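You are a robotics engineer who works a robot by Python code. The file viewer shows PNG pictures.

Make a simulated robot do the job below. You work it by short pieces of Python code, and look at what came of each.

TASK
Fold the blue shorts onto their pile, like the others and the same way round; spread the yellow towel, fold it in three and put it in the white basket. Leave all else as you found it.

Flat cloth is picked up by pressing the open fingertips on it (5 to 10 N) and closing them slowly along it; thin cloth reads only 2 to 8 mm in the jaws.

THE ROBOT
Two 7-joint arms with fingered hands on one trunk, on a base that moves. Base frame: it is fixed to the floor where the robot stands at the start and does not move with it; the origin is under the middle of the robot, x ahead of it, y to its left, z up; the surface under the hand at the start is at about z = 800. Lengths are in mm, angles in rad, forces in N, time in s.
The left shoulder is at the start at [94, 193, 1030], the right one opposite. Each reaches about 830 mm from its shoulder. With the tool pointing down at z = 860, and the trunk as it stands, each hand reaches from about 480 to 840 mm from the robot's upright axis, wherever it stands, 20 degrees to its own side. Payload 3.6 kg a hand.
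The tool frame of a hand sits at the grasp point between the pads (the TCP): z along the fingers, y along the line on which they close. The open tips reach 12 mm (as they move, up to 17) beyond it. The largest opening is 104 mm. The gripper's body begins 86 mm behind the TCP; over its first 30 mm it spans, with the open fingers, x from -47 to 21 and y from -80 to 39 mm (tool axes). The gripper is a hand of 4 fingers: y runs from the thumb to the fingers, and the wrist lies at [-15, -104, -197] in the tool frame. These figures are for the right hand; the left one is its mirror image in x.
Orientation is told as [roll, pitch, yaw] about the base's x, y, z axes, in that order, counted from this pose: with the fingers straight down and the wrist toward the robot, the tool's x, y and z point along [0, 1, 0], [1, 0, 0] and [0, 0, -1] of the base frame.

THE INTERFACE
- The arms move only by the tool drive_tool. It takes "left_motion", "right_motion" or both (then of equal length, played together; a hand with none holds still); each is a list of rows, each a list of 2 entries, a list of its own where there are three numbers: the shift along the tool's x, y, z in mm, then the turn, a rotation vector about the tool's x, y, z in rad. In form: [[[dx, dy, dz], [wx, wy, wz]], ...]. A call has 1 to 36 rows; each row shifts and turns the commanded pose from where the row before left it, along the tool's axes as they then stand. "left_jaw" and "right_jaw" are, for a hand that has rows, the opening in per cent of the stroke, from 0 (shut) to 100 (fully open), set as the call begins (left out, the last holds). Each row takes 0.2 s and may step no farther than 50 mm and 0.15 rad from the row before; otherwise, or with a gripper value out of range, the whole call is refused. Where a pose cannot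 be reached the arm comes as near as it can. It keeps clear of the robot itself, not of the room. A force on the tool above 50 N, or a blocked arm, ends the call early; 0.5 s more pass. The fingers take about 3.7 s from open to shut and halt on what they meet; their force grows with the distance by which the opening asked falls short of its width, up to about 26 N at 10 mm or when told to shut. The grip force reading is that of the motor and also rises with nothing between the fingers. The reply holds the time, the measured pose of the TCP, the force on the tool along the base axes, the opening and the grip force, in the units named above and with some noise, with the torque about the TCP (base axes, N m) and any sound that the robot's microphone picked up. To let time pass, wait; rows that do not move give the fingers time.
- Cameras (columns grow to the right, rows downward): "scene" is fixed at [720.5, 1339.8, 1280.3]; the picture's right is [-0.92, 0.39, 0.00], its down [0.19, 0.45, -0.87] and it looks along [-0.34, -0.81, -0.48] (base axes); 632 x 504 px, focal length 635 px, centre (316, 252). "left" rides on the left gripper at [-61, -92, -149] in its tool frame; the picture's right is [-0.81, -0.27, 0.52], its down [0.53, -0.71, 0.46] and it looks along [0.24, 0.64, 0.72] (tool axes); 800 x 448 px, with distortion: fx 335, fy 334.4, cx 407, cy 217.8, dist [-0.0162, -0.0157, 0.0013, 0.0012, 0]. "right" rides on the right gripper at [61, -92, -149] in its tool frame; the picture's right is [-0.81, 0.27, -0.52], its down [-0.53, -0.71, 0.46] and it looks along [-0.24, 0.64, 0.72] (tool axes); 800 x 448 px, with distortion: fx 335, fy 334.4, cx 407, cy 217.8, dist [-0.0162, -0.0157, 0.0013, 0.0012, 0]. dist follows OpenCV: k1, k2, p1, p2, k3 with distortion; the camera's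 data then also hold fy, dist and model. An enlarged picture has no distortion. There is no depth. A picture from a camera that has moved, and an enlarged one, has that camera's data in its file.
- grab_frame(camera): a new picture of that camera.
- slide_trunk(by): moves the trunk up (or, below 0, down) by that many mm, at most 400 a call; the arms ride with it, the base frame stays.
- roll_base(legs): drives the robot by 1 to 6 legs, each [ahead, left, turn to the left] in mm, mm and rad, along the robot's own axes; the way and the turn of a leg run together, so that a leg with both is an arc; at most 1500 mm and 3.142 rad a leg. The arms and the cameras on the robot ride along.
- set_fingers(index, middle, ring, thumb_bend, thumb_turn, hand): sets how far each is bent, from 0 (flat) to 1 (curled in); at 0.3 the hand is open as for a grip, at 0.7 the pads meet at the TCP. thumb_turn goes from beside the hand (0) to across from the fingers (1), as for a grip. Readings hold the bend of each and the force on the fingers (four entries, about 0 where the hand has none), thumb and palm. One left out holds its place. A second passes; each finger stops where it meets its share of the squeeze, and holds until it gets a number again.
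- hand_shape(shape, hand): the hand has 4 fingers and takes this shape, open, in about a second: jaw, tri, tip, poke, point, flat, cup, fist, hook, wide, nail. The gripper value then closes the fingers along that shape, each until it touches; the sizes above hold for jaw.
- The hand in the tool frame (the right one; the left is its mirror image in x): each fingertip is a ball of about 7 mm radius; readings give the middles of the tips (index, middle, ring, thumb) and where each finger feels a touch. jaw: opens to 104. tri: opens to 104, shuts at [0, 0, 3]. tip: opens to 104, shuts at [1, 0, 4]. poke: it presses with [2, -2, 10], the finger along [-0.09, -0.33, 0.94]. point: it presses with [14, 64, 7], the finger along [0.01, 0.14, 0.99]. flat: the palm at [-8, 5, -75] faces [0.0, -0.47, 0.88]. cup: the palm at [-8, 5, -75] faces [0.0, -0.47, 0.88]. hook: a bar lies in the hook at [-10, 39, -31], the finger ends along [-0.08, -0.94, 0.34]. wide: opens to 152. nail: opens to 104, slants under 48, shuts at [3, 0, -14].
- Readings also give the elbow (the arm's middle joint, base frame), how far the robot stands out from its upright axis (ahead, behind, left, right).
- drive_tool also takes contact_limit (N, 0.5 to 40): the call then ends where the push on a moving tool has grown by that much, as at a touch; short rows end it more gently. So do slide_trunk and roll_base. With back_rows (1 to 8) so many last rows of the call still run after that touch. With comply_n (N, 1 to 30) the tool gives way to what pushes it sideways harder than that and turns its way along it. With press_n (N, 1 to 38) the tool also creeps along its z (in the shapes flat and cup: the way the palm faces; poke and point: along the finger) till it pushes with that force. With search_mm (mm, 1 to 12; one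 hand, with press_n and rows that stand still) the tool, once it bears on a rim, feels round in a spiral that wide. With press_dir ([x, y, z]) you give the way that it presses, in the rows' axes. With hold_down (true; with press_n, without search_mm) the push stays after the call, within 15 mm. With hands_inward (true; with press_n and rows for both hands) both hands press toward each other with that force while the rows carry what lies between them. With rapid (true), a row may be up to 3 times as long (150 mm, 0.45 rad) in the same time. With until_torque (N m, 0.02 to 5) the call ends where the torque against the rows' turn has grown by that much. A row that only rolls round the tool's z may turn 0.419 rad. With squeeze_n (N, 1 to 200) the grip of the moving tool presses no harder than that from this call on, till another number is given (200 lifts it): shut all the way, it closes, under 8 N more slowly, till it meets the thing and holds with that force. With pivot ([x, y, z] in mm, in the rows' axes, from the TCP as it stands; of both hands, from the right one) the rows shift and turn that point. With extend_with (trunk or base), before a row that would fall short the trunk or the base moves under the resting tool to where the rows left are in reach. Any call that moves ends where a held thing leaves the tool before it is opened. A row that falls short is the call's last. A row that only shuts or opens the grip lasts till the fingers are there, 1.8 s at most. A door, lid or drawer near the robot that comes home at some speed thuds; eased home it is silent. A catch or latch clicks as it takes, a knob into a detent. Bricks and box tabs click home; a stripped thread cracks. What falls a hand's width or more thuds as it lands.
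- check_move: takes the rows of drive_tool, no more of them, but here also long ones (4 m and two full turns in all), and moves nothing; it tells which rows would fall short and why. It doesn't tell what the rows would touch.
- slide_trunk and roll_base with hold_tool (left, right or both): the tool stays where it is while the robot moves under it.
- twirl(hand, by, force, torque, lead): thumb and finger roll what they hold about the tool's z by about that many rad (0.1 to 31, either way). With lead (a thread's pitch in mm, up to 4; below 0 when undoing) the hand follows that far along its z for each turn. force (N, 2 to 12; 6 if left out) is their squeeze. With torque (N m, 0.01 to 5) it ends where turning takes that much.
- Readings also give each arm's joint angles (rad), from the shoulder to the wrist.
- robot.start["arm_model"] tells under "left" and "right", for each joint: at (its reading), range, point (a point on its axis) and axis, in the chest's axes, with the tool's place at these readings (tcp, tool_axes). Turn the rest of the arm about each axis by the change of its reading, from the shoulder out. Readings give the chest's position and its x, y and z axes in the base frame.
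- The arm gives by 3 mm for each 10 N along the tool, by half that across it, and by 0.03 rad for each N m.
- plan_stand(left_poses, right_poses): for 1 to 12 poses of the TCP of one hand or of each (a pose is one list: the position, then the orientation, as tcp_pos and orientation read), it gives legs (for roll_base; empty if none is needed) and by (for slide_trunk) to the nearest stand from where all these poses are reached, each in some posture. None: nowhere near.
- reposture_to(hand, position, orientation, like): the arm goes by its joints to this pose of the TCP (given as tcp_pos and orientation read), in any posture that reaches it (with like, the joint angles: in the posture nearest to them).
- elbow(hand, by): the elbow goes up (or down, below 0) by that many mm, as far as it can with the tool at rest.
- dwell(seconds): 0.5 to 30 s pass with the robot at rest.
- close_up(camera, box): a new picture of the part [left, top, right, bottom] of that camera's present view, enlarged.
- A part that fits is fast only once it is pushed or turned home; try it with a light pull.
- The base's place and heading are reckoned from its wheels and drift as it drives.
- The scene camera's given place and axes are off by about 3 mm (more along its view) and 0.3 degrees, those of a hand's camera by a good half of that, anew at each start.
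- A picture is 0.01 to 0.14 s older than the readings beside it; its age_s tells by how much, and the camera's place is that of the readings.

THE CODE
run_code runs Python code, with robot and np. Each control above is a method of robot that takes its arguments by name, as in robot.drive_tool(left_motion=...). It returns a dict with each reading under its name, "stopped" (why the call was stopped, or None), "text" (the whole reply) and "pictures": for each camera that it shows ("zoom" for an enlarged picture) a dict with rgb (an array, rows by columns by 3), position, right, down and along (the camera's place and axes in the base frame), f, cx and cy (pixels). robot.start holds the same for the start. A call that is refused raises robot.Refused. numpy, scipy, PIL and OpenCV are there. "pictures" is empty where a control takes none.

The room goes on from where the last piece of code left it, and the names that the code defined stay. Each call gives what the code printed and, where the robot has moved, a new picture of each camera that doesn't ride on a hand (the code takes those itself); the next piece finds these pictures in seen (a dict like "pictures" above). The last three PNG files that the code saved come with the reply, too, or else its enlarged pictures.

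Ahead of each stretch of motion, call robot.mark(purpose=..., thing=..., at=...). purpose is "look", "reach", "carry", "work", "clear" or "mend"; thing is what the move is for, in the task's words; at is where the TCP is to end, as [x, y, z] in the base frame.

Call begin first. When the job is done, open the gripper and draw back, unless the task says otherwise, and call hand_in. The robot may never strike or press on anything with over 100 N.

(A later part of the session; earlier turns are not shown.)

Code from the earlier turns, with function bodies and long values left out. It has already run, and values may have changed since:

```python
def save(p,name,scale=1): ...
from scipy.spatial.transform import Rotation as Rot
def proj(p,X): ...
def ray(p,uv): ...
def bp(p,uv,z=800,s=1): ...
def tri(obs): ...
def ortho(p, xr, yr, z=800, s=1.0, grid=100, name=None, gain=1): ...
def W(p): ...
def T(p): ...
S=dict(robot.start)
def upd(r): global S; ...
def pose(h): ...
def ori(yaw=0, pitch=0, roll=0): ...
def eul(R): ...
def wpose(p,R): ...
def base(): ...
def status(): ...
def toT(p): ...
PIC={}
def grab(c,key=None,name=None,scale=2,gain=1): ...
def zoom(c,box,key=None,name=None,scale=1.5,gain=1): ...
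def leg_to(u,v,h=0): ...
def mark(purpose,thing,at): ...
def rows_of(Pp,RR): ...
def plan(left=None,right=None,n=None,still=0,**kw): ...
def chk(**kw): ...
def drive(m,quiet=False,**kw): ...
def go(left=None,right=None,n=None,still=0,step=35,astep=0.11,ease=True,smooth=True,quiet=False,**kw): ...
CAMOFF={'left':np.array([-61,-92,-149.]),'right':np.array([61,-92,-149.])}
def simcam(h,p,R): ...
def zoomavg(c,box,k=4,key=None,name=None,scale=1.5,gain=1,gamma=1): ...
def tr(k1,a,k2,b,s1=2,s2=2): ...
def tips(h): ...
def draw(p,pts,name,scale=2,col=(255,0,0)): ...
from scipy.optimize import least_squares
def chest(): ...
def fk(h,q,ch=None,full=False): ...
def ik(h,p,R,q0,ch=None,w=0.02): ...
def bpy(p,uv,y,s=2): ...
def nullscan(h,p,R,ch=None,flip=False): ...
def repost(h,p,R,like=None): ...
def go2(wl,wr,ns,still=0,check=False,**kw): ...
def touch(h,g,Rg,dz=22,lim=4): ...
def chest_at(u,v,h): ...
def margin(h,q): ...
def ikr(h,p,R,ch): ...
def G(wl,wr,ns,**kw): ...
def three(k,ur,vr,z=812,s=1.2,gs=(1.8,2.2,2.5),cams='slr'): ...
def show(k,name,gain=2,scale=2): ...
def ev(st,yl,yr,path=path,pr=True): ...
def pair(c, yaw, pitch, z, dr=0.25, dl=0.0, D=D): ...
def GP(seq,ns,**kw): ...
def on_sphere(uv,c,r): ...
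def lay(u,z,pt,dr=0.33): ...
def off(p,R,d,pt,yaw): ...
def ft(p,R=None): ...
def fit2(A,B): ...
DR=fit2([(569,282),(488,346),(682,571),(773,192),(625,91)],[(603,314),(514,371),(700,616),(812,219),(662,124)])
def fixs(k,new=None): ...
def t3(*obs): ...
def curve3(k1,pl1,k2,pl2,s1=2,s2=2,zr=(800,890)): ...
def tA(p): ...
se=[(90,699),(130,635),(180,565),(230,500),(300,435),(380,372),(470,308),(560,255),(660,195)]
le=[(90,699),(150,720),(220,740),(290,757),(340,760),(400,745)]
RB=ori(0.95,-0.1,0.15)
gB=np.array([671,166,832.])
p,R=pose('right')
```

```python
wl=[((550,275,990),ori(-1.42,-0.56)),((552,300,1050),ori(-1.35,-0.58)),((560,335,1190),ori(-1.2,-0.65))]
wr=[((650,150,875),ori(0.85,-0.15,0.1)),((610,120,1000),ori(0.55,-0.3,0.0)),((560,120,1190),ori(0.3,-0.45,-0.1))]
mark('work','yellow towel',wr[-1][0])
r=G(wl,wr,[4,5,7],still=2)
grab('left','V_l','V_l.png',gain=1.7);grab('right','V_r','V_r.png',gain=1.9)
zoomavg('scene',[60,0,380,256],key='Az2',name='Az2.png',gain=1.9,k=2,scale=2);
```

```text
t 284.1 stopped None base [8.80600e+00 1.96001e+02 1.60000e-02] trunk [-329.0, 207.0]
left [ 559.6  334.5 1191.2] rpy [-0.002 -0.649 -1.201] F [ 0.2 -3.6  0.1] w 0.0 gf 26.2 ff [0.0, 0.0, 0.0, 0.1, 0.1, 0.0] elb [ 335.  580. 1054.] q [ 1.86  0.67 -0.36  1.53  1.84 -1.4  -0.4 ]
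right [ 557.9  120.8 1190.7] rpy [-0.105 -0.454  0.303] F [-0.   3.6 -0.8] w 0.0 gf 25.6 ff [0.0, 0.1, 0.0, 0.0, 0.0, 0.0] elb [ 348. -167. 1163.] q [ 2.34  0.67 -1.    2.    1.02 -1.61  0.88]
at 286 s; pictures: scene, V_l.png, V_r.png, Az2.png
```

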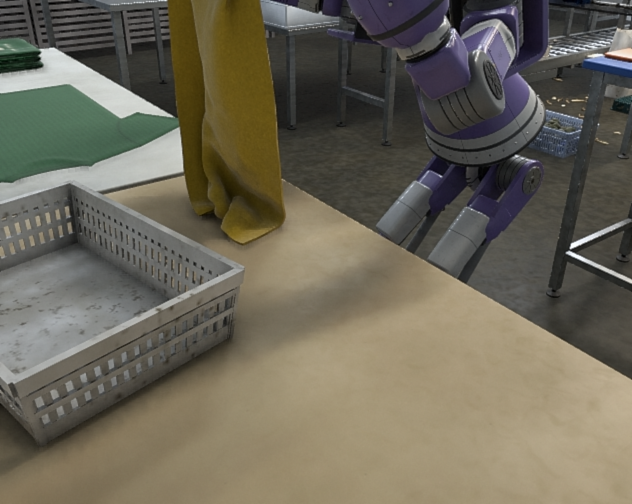

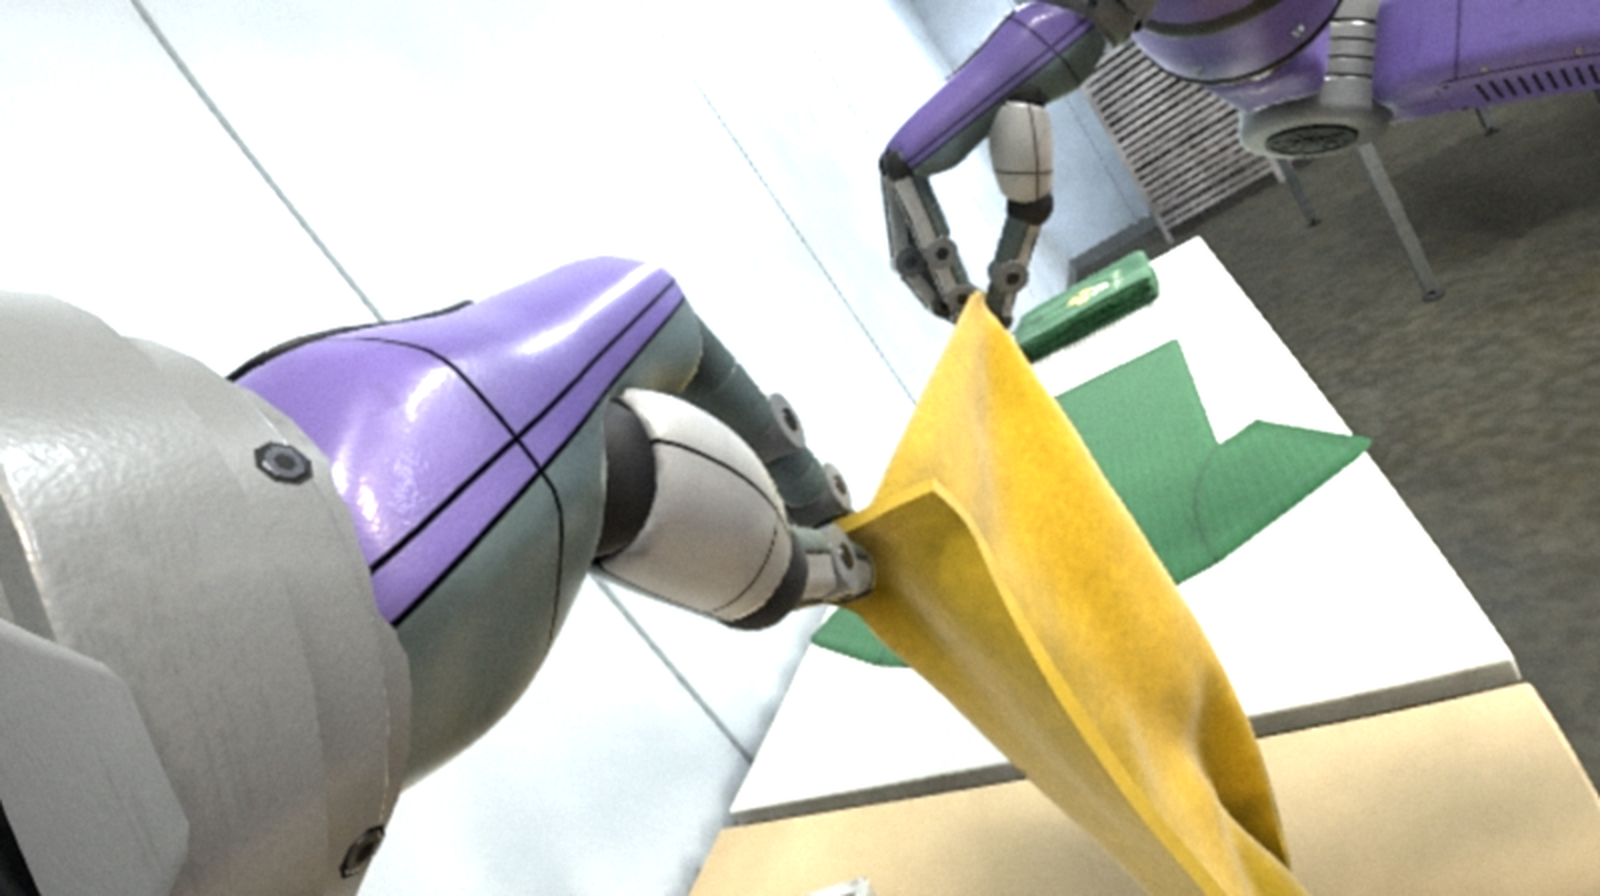

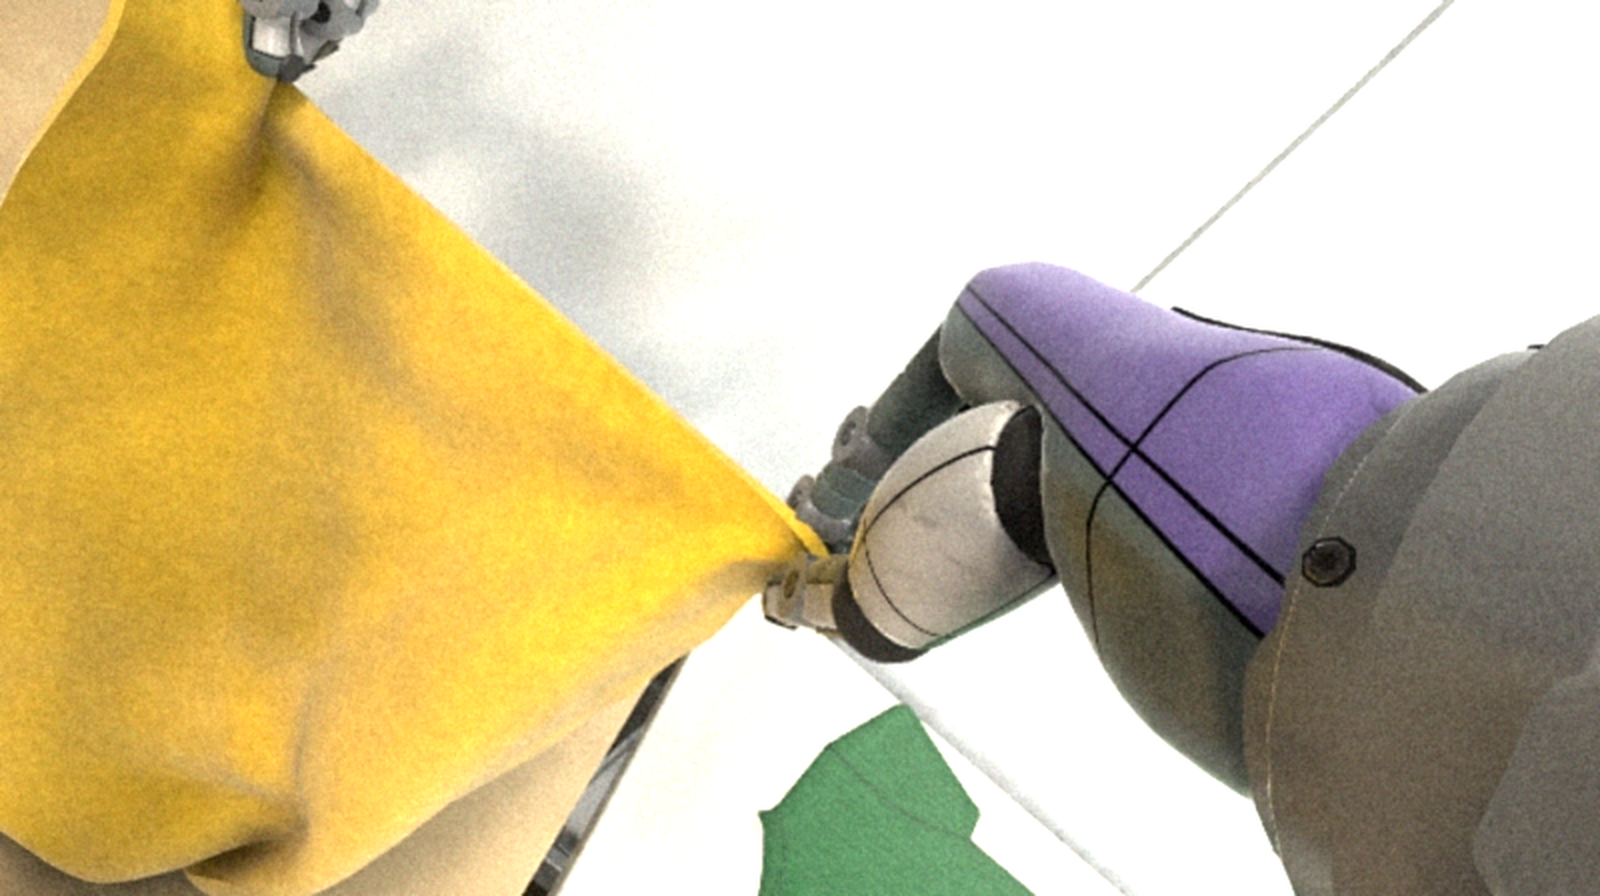

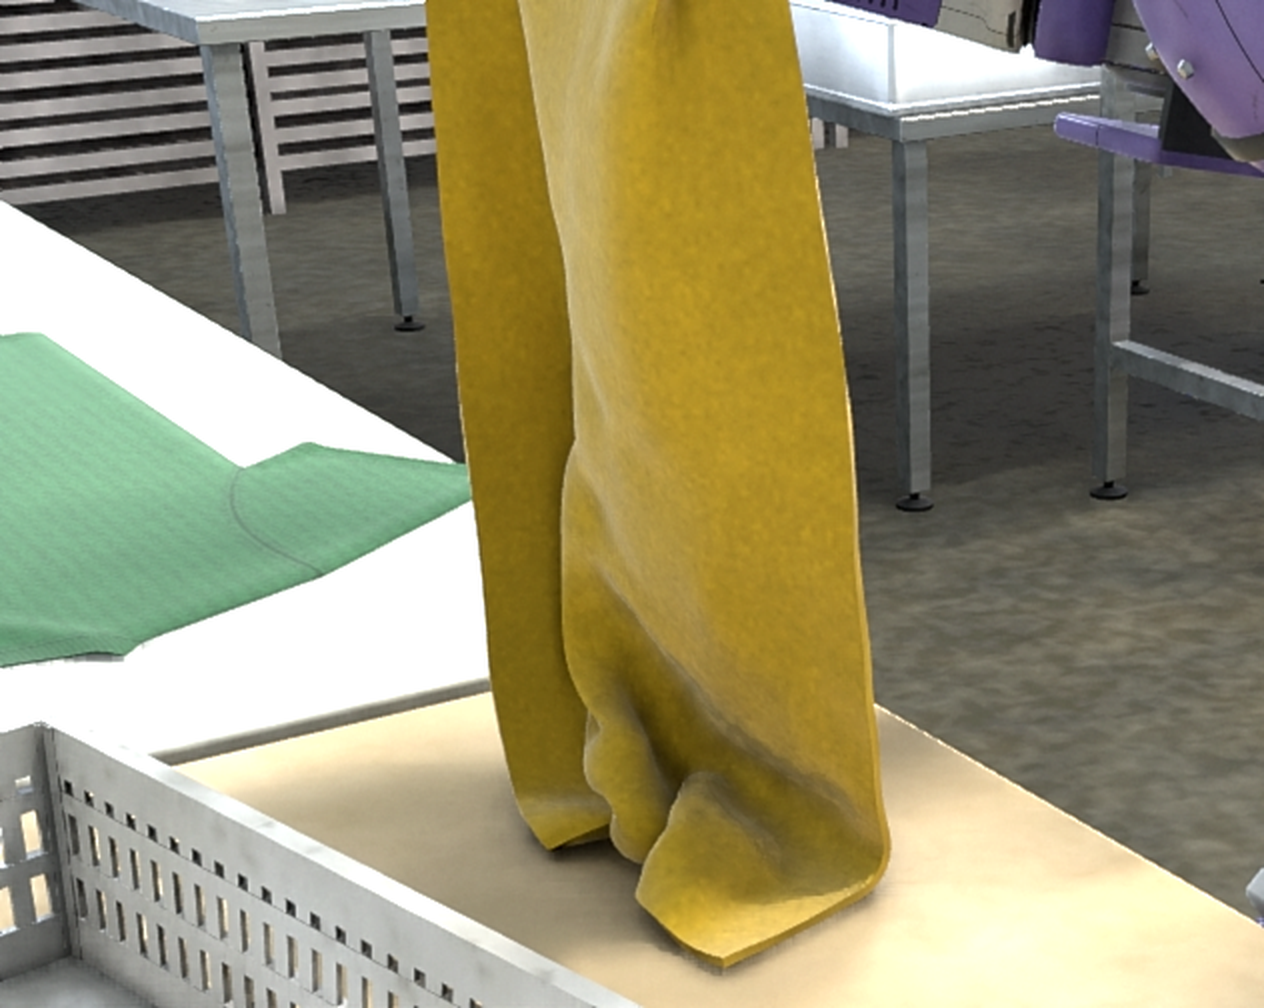

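```python
mark('carry','yellow towel',[275,800,1130])
wl=[((556,331,1140),ori(-1.15,-0.65))];wr=[((558,123,1140),ori(0.3,-0.45,-0.1))]
upd(robot.roll_base(legs=[leg_to(-280,862,0.035)]));status()
grab('left','V_l','V_l.png',gain=1.7);grab('right','V_r','V_r.png',gain=1.9);grab('scene','V_s','V_s.png',gain=1.7);
```

```text
t 291.9 stopped None base [-2.80983e+02  8.59759e+02  5.50000e-02] trunk [-328.0, 208.0]
left [ 262.7 1019.2 1191.4] rpy [-0.002 -0.651 -1.166] F [ 0.4 -3.6  0.1] w 0.0 gf 25.6 ff [0.0, 0.1, 0.0, 0.0, 0.0, 0.0] elb [  29. 1256. 1054.] q [ 1.86  0.67 -0.36  1.53  1.84 -1.4  -0.4 ]
right [ 268.5  805.5 1190.6] rpy [-0.106 -0.454  0.34 ] F [-0.2  3.4 -0.7] w 0.0 gf 25.8 ff [0.0, 0.0, 0.0, 0.0, 0.1, 0.0] elb [  71.  511. 1163.] q [ 2.34  0.68 -1.    2.    1.02 -1.61  0.88]
at 294 s; pictures: scene, V_l.png, V_r.png, V_s.png
```

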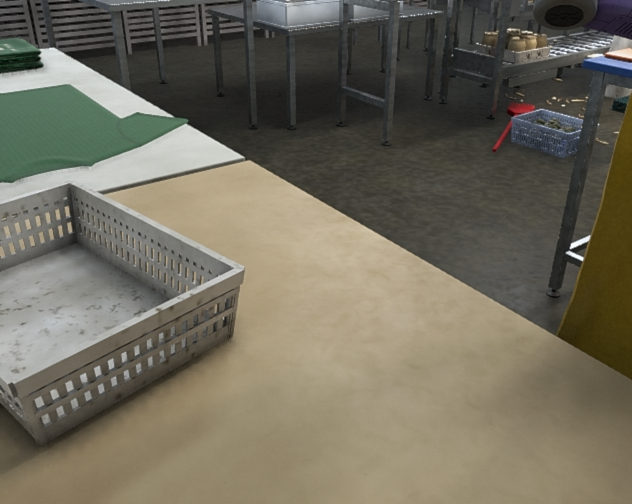

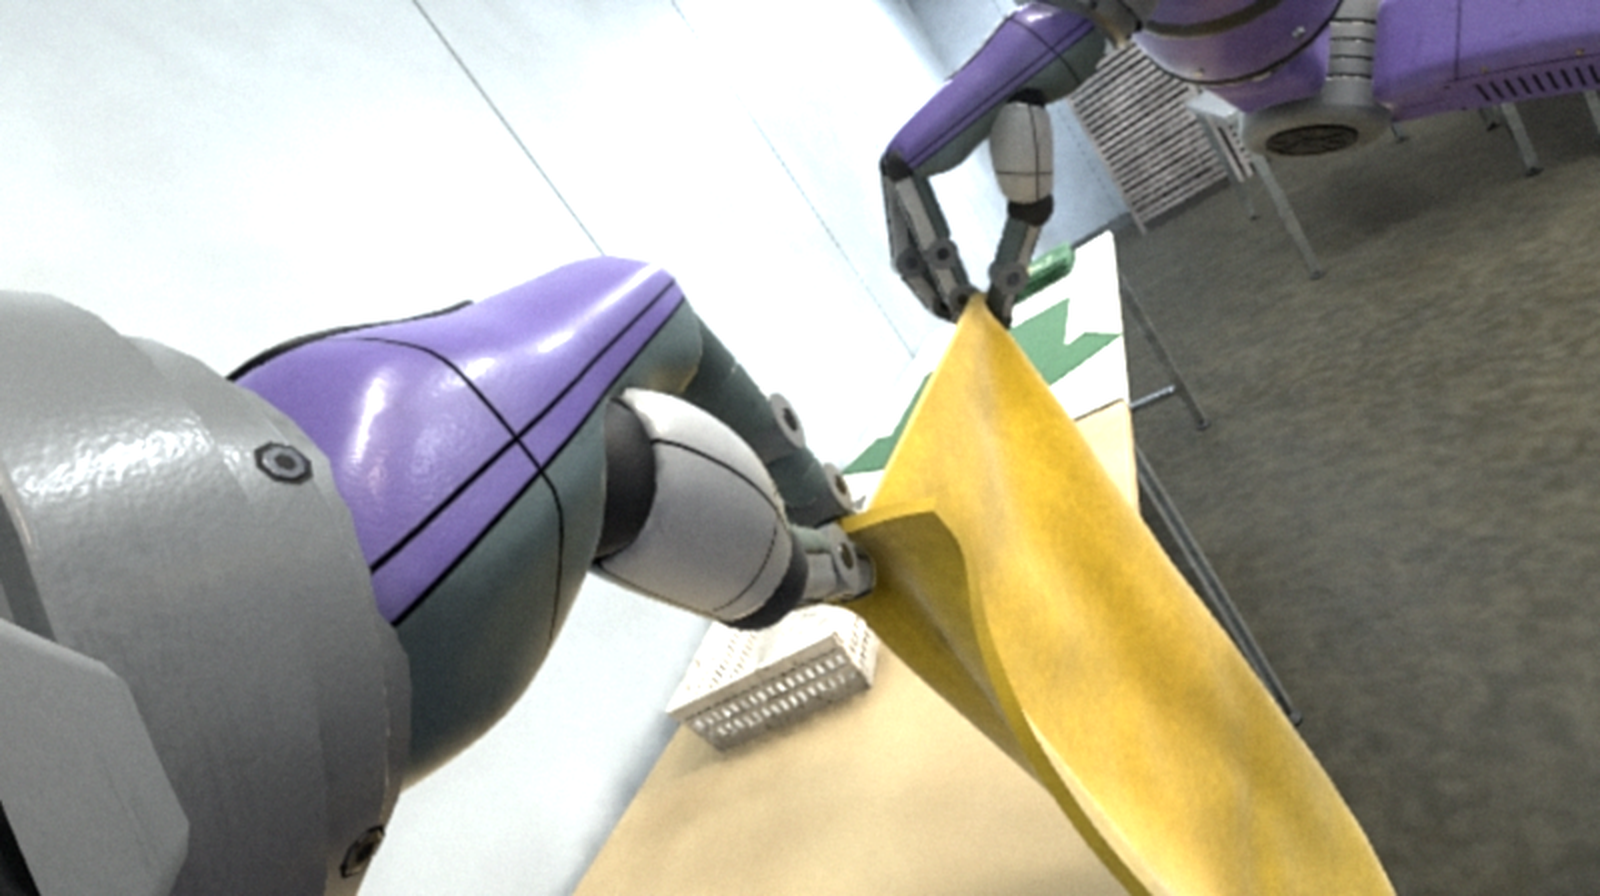

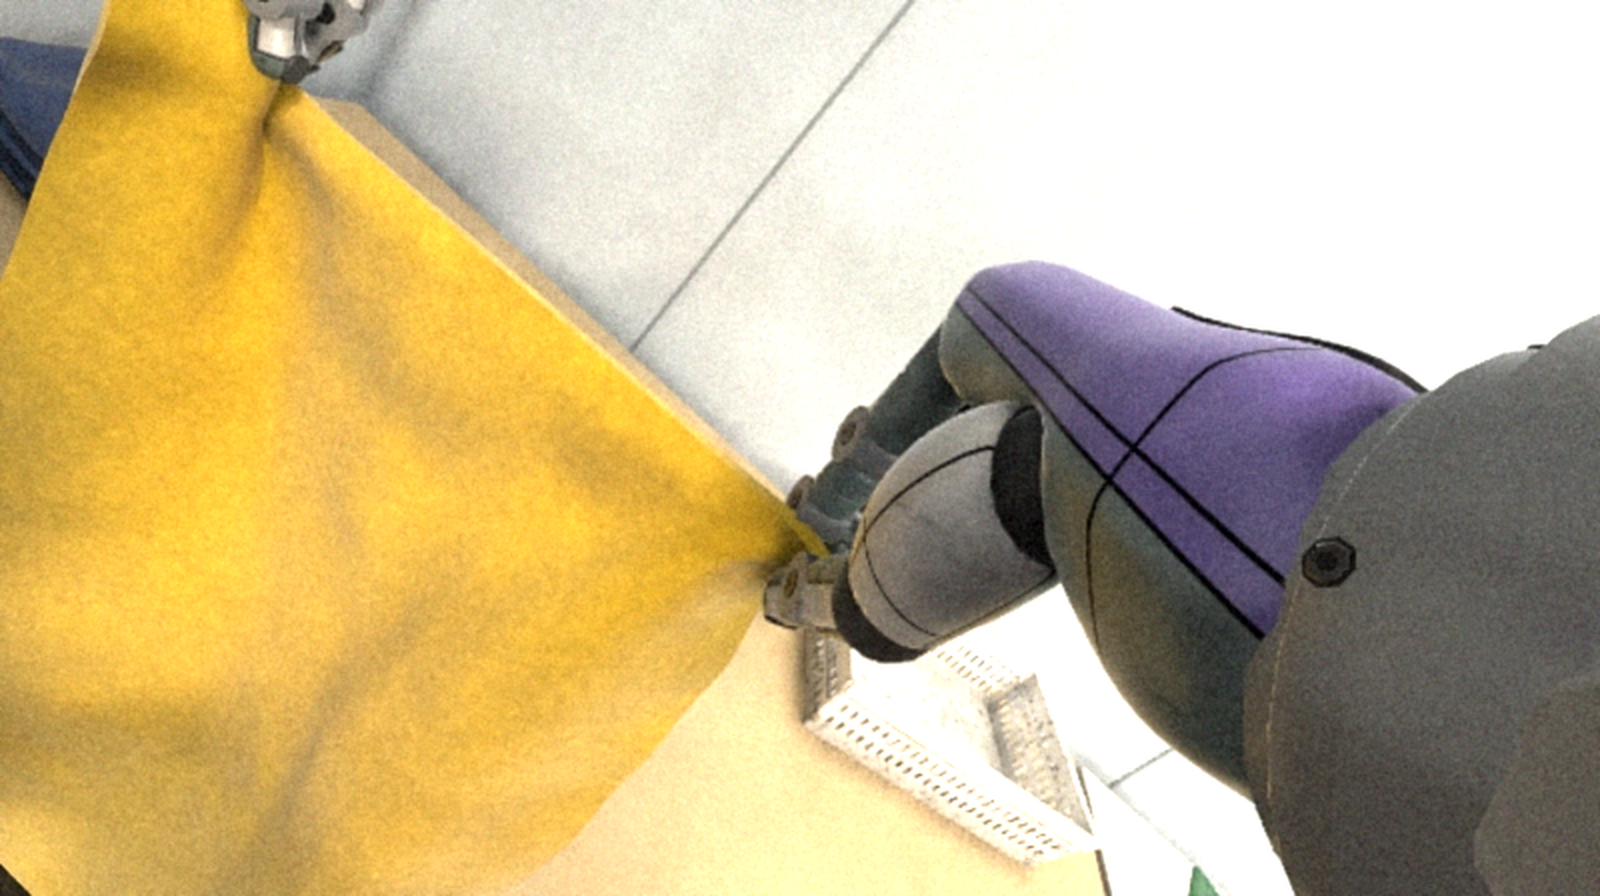

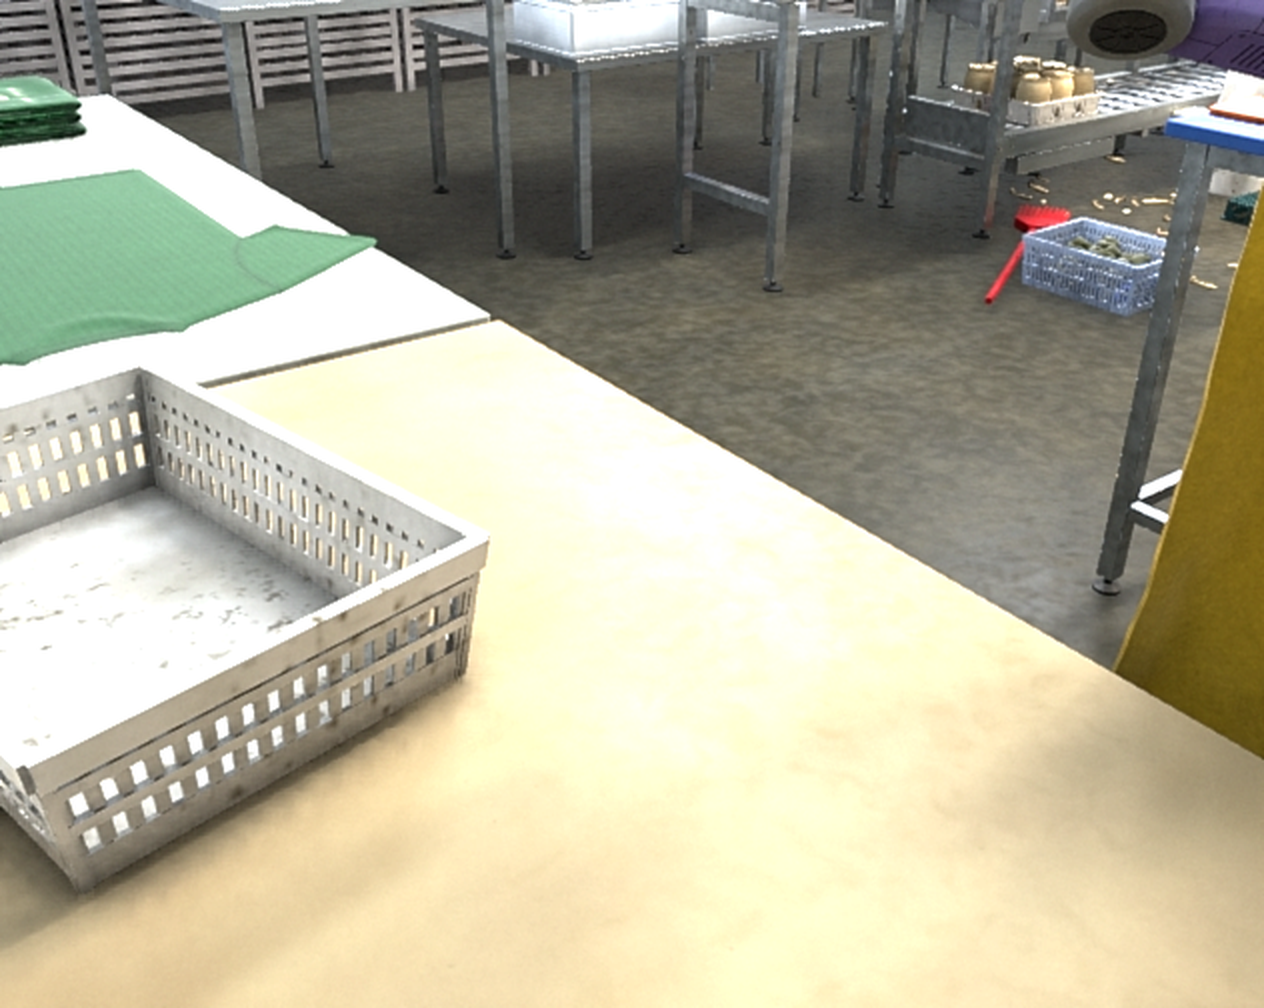

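```python
print('edge',[np.round(bp(PIC['V_l'],uv,800,2)).tolist() for uv in [(1129,402),(1134,460),(1139,515)]])
NL=np.round(bp(PIC['V_l'],(835,636),897,2));FL=np.round(bp(PIC['V_l'],(668,711),897,2));NL2=np.round(bp(PIC['V_r'],(808,722),897,2));NR=np.round(bp(PIC['V_r'],(1030,863),897,2))
print(NL,NL2,FL,NR)
print('true',[np.round(bp(PIC['V_s'],uv,897,2)).tolist() for uv in [(489,535),(25,770),(141,368)]],[np.round(bp(PIC['V_s'],uv,800,2)).tolist() for uv in [(497,320),(1115,672),(1262,757)]])
for bu in (150,):
    ch=chest_at(bu,880,0.055)
    for h,v,yw,pt in (('left',1045,-0.8,-0.7),('left',1045,-1.0,-0.7),('right',836,0.25,-0.3),('right',836,0.25,0)):
        for u in (880,920,950):
            q,e,a=ik(h,np.array([u,v,835.]),ori(yw,pt),np.array(S[h+'_joint angles']),ch,w=0.01);_,_,Pj=fk(h,q,ch,True);print(h,yw,pt,u,round(e),np.round(q,2),np.round(Pj[3]),np.round(Pj[5]))
```

```text
edge [[410.0, 60.0, 800.0], [396.0, 258.0, 800.0], [385.0, 398.0, 800.0]]
[701. 619. 897.] [605. 649. 897.] [982. 689. 897.] [690. 357. 897.]
true [[682.0, 571.0, 897.0], [958.0, 632.0, 897.0], [773.0, 192.0, 897.0]] [[371.0, 36.0, 800.0], [367.0, 802.0, 800.0], [368.0, 901.0, 800.0]]
left -0.8 -0.7 880 0 [ 1.43  0.35 -0.37  0.87  1.71 -0.86 -1.27] [ 458. 1187.  923.] [ 747. 1204.  919.]
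left -0.8 -0.7 920 2 [ 1.75  0.19 -0.34  0.2   1.83 -0.95 -1.66] [ 513. 1143. 1004.] [ 783. 1203.  919.]
left -0.8 -0.7 950 23 [ 1.76  0.17 -0.37  0.2   1.84 -0.89 -1.66] [ 516. 1138. 1008.] [ 788. 1193.  926.]
left -1.0 -0.7 880 2 [ 1.75  0.23 -0.36  0.2   1.84 -1.18 -1.7 ] [ 510. 1155. 1004.] [ 778. 1226.  920.]
left -1.0 -0.7 920 27 [ 1.77  0.21 -0.36  0.19  1.82 -1.1  -1.69] [ 514. 1148. 1009.] [ 784. 1213.  928.]
left -1.0 -0.7 950 47 [ 1.78  0.19 -0.34  0.19  1.79 -1.05 -1.69] [ 516. 1144. 1012.] [ 788. 1204.  934.]
right 0.25 -0.3 880 0 [ 1.76  0.49 -1.27  1.33  0.57 -0.85  0.83] [518. 586. 996.] [731. 782. 993.]
right 0.25 -0.3 920 0 [ 1.8   0.38 -1.27  1.06  0.67 -0.74  0.68] [ 531.  620. 1005.] [771. 782. 993.]
right 0.25 -0.3 950 0 [ 1.84  0.26 -1.25  0.79  0.79 -0.65  0.5 ] [ 541.  656. 1014.] [800. 782. 993.]
right 0.25 0 880 0 [ 1.87  0.32 -1.23  1.    0.93 -1.05  0.49] [ 541.  637. 1024.] [ 782.  796. 1032.]
right 0.25 0 920 0 [ 1.93  0.12 -1.15  0.54  0.99 -0.95  0.22] [ 549.  700. 1041.] [ 822.  796. 1032.]
right 0.25 0 950 15 [ 1.98 -0.03 -1.02  0.2   0.99 -0.84  0.01] [ 548.  745. 1063.] [ 832.  793. 1031.]
at 294 s; pictures: none, as the robot has not moved
```

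```python
def tp(u,vc,z,yl,pl_,yr,pr_,D=208,yaw=0.045,rr=-0.1,rl=0):
    n=np.array([-np.sin(yaw),np.cos(yaw),0]);c=np.array([u,vc,z],float)
    return (c+n*D/2,ori(yl,pl_,rl)),(c-n*D/2,ori(yr,pr_,rr))
mark('work','yellow towel',[880,800,830])
r=GP([tp(280,895,1040,-1.05,-0.68,0.3,-0.35),tp(325,880,890,-0.95,-0.72,0.25,-0.25)],[6,6])
upd(robot.roll_base(legs=[leg_to(-30,872,0.045)]));status()
grab('left','V_l','V_l.png',gain=1.7);grab('right','V_r','V_r.png',gain=1.9);grab('scene','V_s','V_s.png',gain=1.7);
```

```text
t 296.8 stopped None base [-2.80983e+02  8.59759e+02  5.50000e-02] trunk [-328.0, 208.0]
left [320.8 983.4 889.8] rpy [-0.002 -0.719 -0.947] F [ 0.5 -0.8  0. ] w 0.0 gf 25.9 ff [0.0, 0.1, 0.0, 0.0, 0.0, 0.0] elb [ -57. 1228.  883.] q [ 1.12  0.58 -0.36  1.64  1.61 -0.85 -0.82]
right [330.1 775.9 889.8] rpy [-0.099 -0.25   0.249] F [ 0.3  0.5 -0.3] w 0.0 gf 26.0 ff [0.1, 0.1, 0.0, 0.0, 0.0, 0.0] elb [  52.  488. 1022.] q [ 1.79  0.77 -1.27  1.96  0.57 -1.26  1.  ]
t 299.0 stopped None base [-4.16490e+01  8.70072e+02  4.30000e-02] trunk [-329.0, 207.0]
left [565.7 987.1 889.9] rpy [-0.002 -0.719 -0.957] F [ 0.7 -1.   0.1] w 0.0 gf 26.4 ff [0.1, 0.1, 0.0, 0.1, 0.1, 0.0] elb [ 191. 1236.  883.] q [ 1.12  0.58 -0.36  1.64  1.61 -0.86 -0.82]
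right [573.  779.5 889.4] rpy [-0.1   -0.248  0.239] F [-0.1  0.7 -0.2] w 0.0 gf 26.2 ff [0.1, 0.0, 0.1, 0.1, 0.0, 0.0] elb [ 291.  495. 1022.] q [ 1.79  0.77 -1.27  1.96  0.57 -1.26  1.  ]
at 301 s; pictures: scene, V_l.png, V_r.png, V_s.png
```

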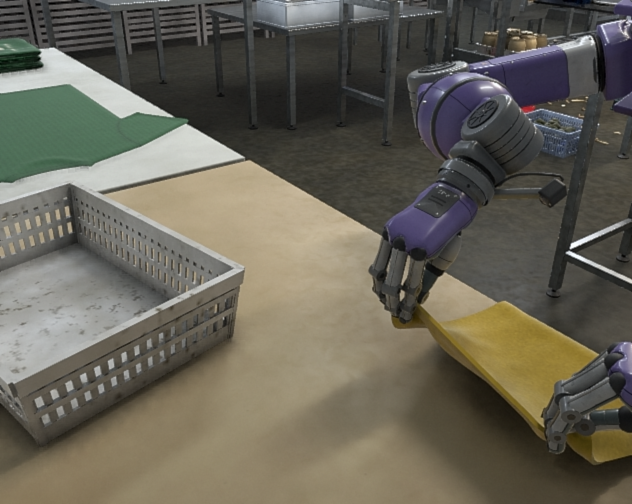

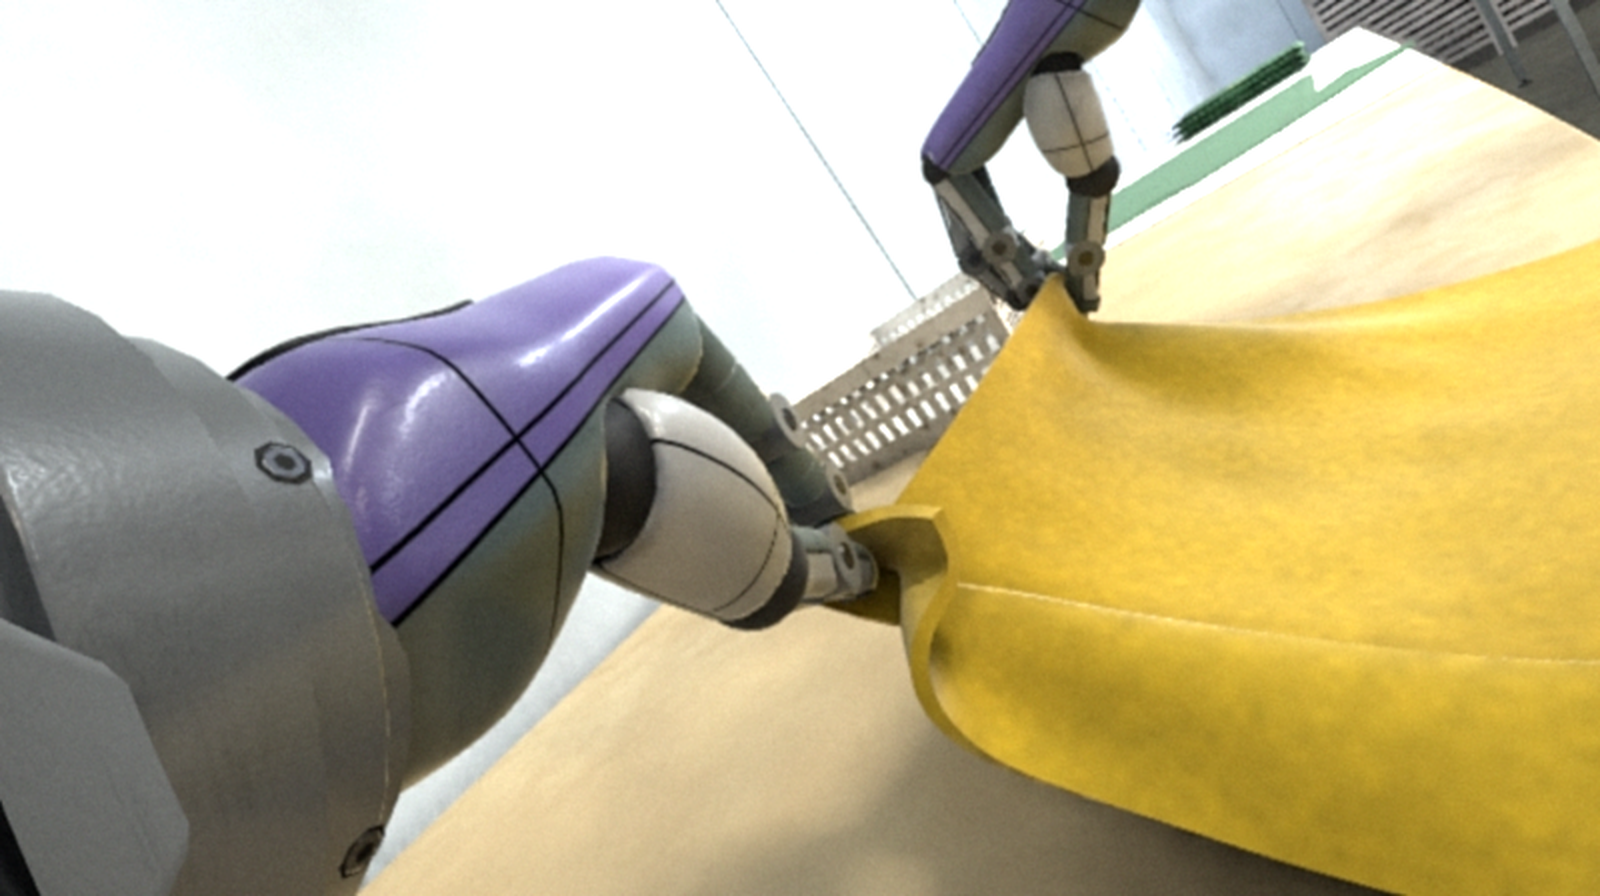

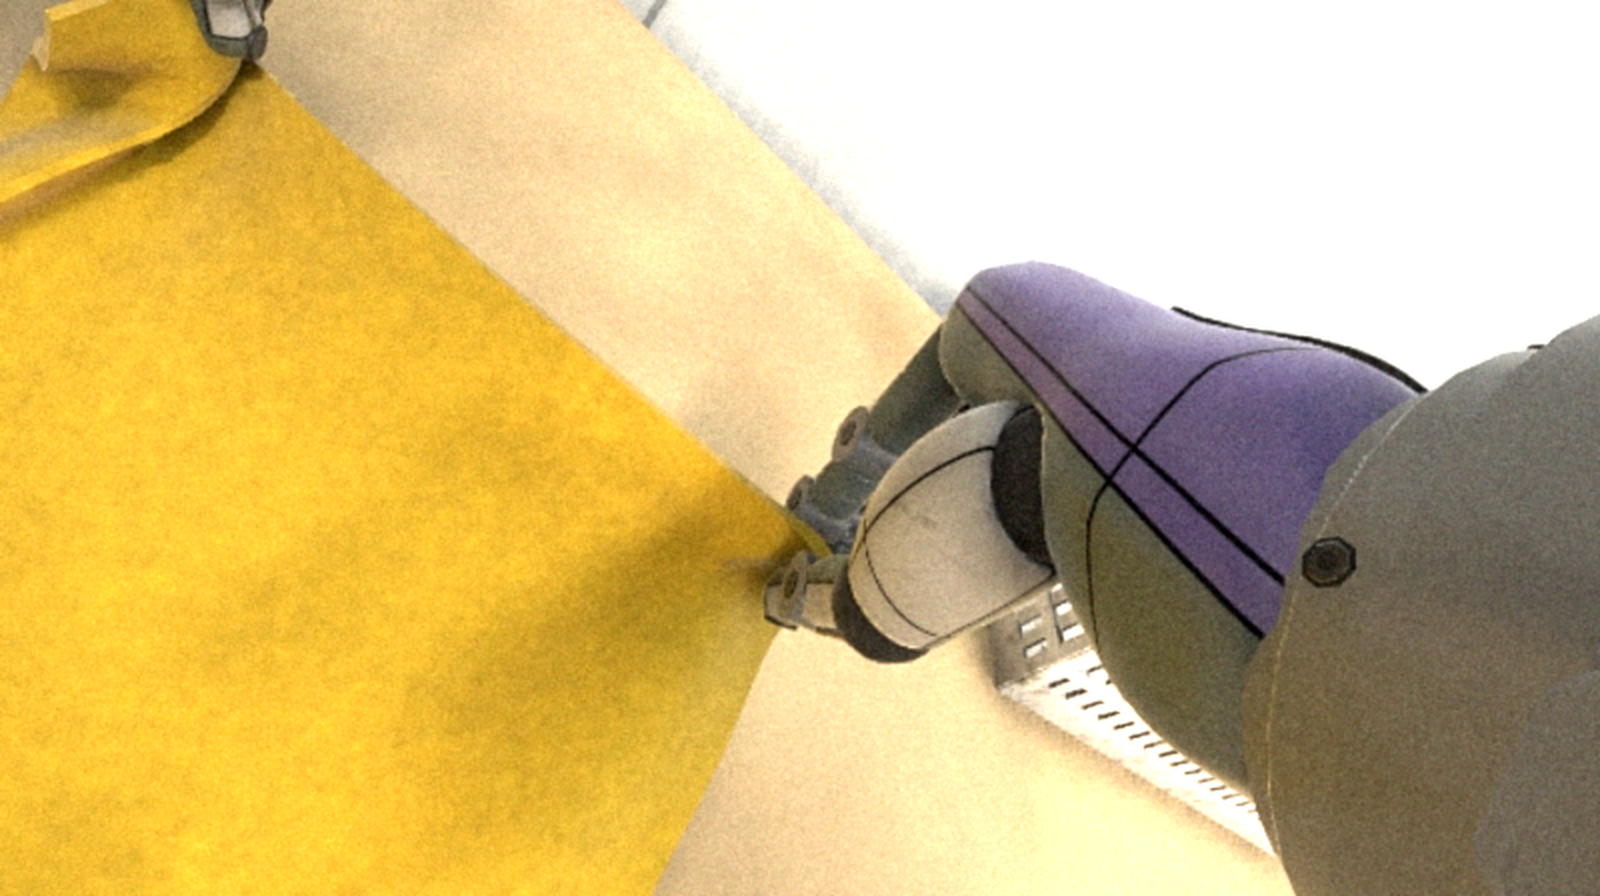

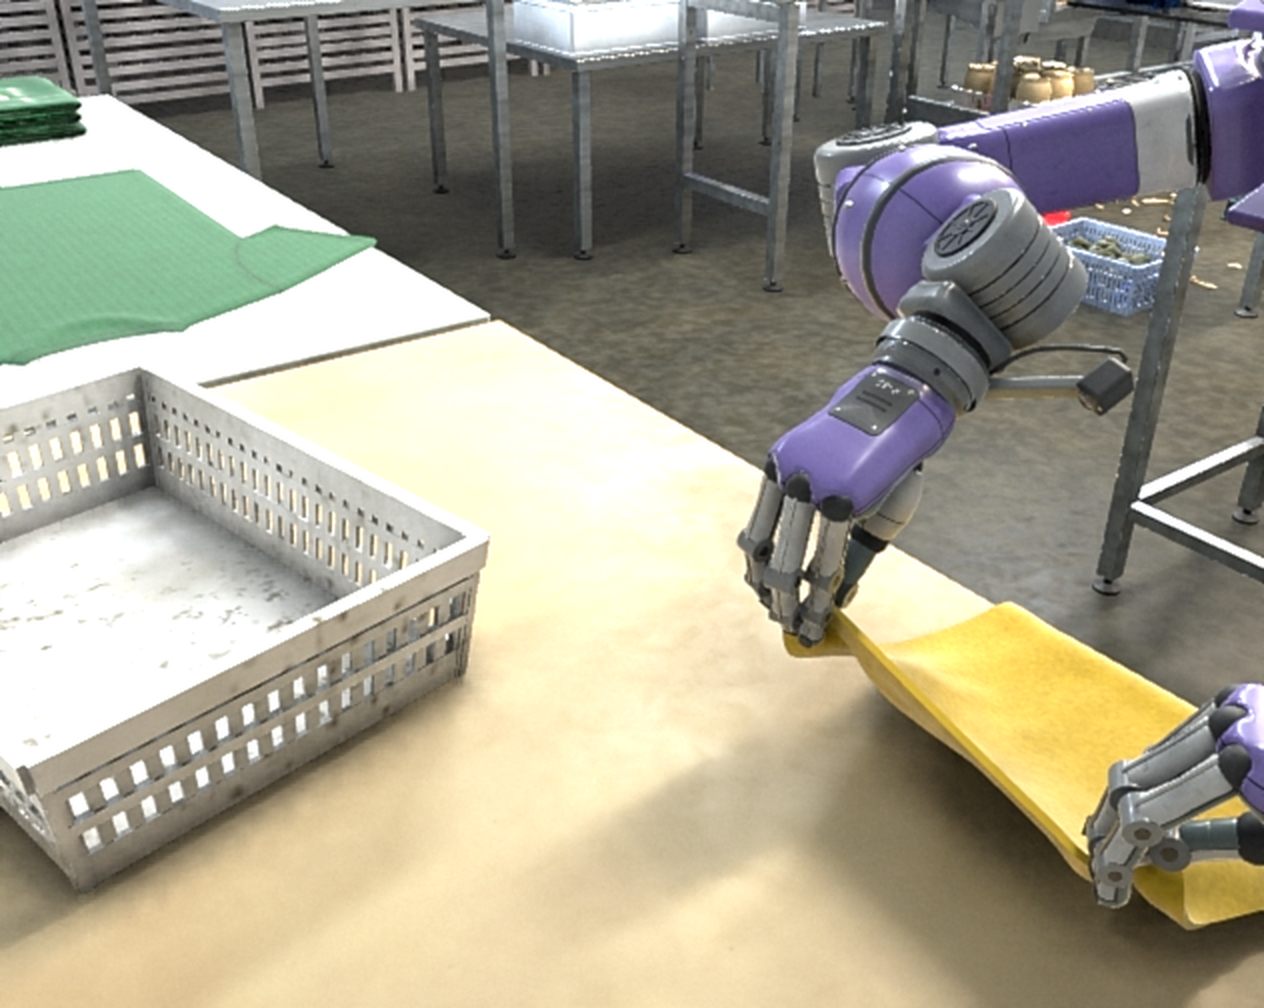

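```python
def sc_fit(key,obs,s=2,phi=None):
    # obs: list of (3D point now-frame, pixel)
    raw=PIC[key]
    def f(x):
        Z=Rot.from_euler('z',x[0]).as_matrix();o=[]
        for X,uv in obs:
            Xt=Z.T@(np.array(X)-[x[1],x[2],0]);o+=list(proj(raw,[Xt])[0]*s-uv)
        return o+[(x[0]-(phi if phi is not None else DR[0]))*300]
    r=least_squares(f,[DR[0],*DR[1]]);print(np.round(r.x,3),np.round(r.fun));return r.x[0],r.x[1:]
tr_,tl_=tips('right'),tips('left')
print('edge now',[np.round(bp(PIC['V_l'],uv,800,2)).tolist() for uv in [(1500,88),(1598,139)]])
print('far edge now',[np.round(bp(PIC['V_r'],uv,800,2)).tolist() for uv in [(620,2),(938,320)]])
print('basket foot NL now',np.round(bp(PIC['V_r'],(1000,690),801,2)),'true',np.round(bp(PIC['V_s'],(466,676),801,2)))
zoomavg('scene',[370,270,470,350],key='Az2',name='Az2.png',gain=2.0,k=2,scale=2)
print(np.round(proj(fixs('Az2','tmp'),tr_)*2));print(np.round(proj(fixs('V_s','tmp'),tl_)*2))
```

```text
edge now [[396.0, 323.0, 800.0], [376.0, 574.0, 800.0]]
far edge now [[1079.0, 1161.0, 800.0], [1106.0, 735.0, 800.0]]
basket foot NL now [716. 608. 801.] true [703. 569. 801.]
[[715. 562.]
 [591. 486.]
 [439. 335.]
 [736. 485.]]
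[[1165.  822.]
 [1177.  856.]
 [1185.  881.]
 [1186.  840.]]
at 304 s; pictures: Az2.png
```

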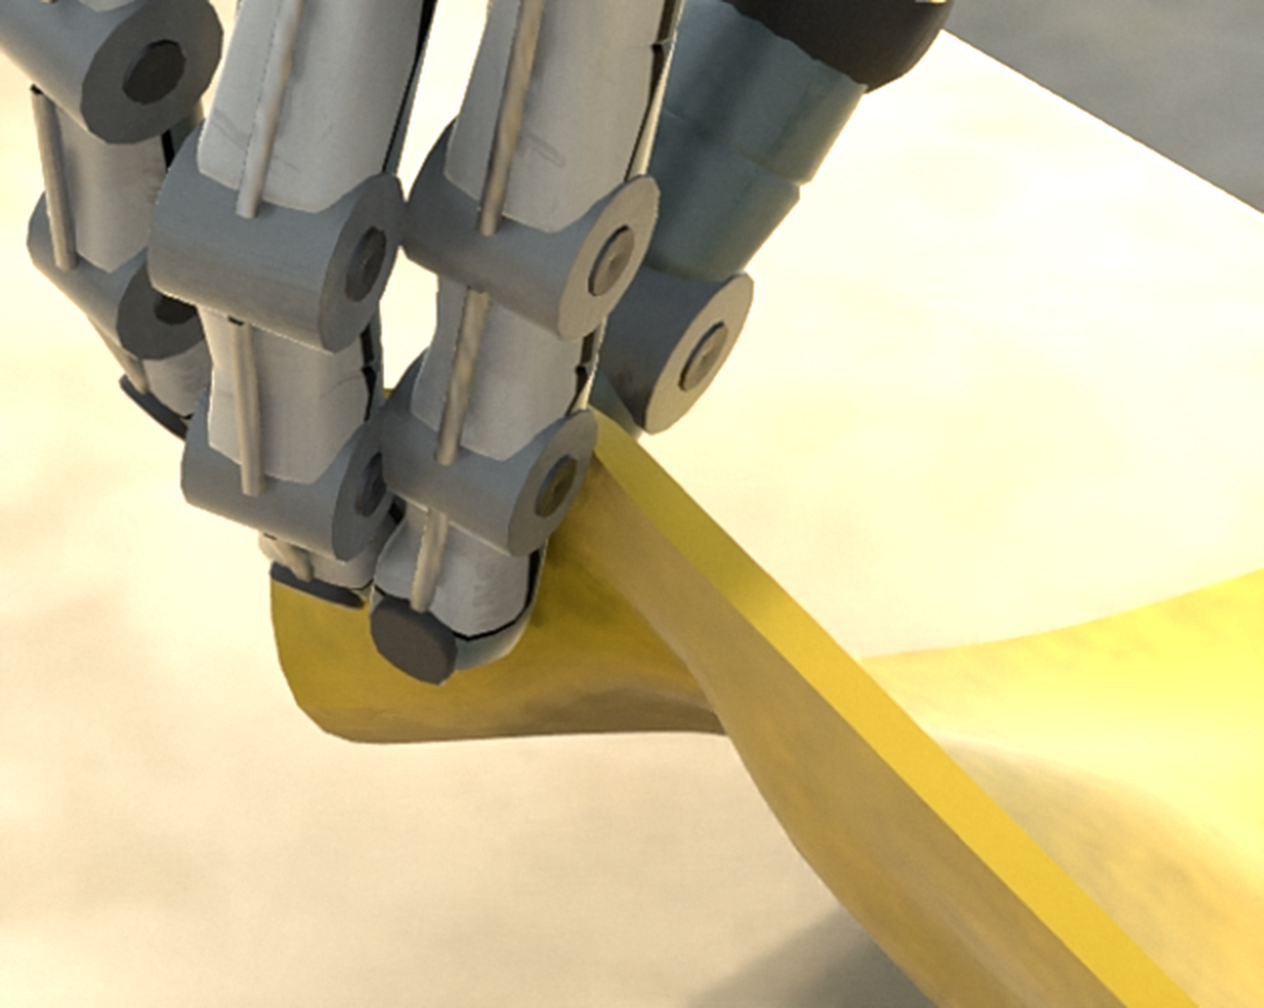

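```python
z2full=lambda uv,box=(370,270,470,350):((box[0]+uv[0]/1264*(box[2]-box[0]))*2,(box[1]+uv[1]/1008*(box[3]-box[1]))*2)
obs=[(tr_[0],z2full((460,605))),(tr_[1],z2full((335,525))),(tr_[2],z2full((190,365))),(tl_[2],(1116,885)),(np.array([716,608,801.]),(466,676))]
DR=sc_fit('V_s',obs,phi=0.055)
def now(p): 
    Z=Rot.from_euler('z',DR[0]).as_matrix();return Z@np.array(p,float)+[*DR[1],0]
print('edge',np.round(now((368,500,800))),np.round(now((368,900,800))),'basket',[np.round(now(p)).tolist() for p in [(682,571,897),(958,632,897),(773,192,897)]])
```

```text
[ 0.074 51.358 -0.089] [  1.  -5.   2.  -5.   3.  -4.   5.   6. -15.  -6.   6.]
edge [382. 526. 800.] [352. 925. 800.] basket [[690.0, 620.0, 897.0], [960.0, 701.0, 897.0], [808.0, 248.0, 897.0]]
at 304 s; pictures: none, as the robot has not moved
```

```python
for st in [(118,905,0.0),(118,920,-0.12)]:
    ch=chest_at(*st)
    for h,v,o in (('left',1020,(-1.4,-0.55,0.4)),('left',1020,(-1.3,-0.55,0.45)),('right',812,(0.25,-0.2,-0.1))):
        for u in (865,895):
            R=ori(*o);p=np.array([u,v,828.]);q,e,a=ik(h,p,R,np.array(S[h+'_joint angles']),ch,w=0.01);_,_,Pj=fk(h,q,ch,True);print(st,h,o,u,round(e),np.round(q,2),np.round(Pj[3]),np.round(Pj[5]),np.round(p+R@CAMOFF[h]))
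```

```text
(118, 905, 0.0) left (-1.4, -0.55, 0.4) 865 0 [ 1.65  0.24 -0.36  0.46  1.68 -1.13 -1.85] [ 487. 1163.  978.] [ 771. 1194.  933.] [ 729. 1136.  877.]
(118, 905, 0.0) left (-1.4, -0.55, 0.4) 895 16 [ 1.79  0.19 -0.39  0.2   1.74 -1.11 -1.99] [ 503. 1145. 1014.] [ 779. 1187.  938.] [ 759. 1136.  877.]
(118, 905, 0.0) left (-1.3, -0.55, 0.45) 865 0 [ 1.47  0.31 -0.39  0.83  1.62 -0.94 -1.62] [ 456. 1184.  932.] [ 746. 1179.  930.] [ 714. 1118.  872.]
(118, 905, 0.0) left (-1.3, -0.55, 0.45) 895 0 [ 1.69  0.2  -0.33  0.36  1.66 -0.99 -1.9 ] [ 494. 1149.  988.] [ 776. 1179.  931.] [ 744. 1118.  872.]
(118, 905, 0.0) right (0.25, -0.2, -0.1) 865 0 [ 1.82  0.4  -1.3   1.15  0.7  -0.88  0.63] [ 489.  617. 1011.] [ 727.  782. 1001.] [732. 856. 949.]
(118, 905, 0.0) right (0.25, -0.2, -0.1) 895 0 [ 1.85  0.29 -1.27  0.9   0.77 -0.8   0.48] [ 500.  649. 1016.] [ 757.  782. 1001.] [762. 856. 949.]
(118, 920, -0.12) left (-1.4, -0.55, 0.4) 865 0 [ 1.47  0.43 -0.33  0.8   1.69 -1.08 -1.67] [ 482. 1192.  939.] [ 771. 1194.  933.] [ 729. 1136.  877.]
(118, 920, -0.12) left (-1.4, -0.55, 0.4) 895 1 [ 1.76  0.3  -0.3   0.21  1.69 -1.15 -1.98] [ 524. 1150. 1010.] [ 800. 1193.  934.] [ 759. 1136.  877.]
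(118, 920, -0.12) left (-1.3, -0.55, 0.45) 865 0 [ 1.34  0.47 -0.35  1.03  1.62 -0.89 -1.51] [ 458. 1207.  914.] [ 746. 1179.  930.] [ 714. 1118.  872.]
(118, 920, -0.12) left (-1.3, -0.55, 0.45) 895 0 [ 1.49  0.39 -0.33  0.76  1.65 -0.93 -1.66] [ 487. 1181.  941.] [ 776. 1179.  930.] [ 744. 1118.  872.]
(118, 920, -0.12) right (0.25, -0.2, -0.1) 865 0 [ 1.84  0.22 -1.3   0.97  0.76 -0.82  0.5 ] [ 472.  644. 1013.] [ 727.  782. 1001.] [732. 856. 949.]
(118, 920, -0.12) right (0.25, -0.2, -0.1) 895 0 [ 1.87  0.07 -1.23  0.64  0.84 -0.73  0.29] [ 483.  689. 1022.] [ 756.  782. 1001.] [762. 856. 949.]
at 304 s; pictures: none, as the robot has not moved
```

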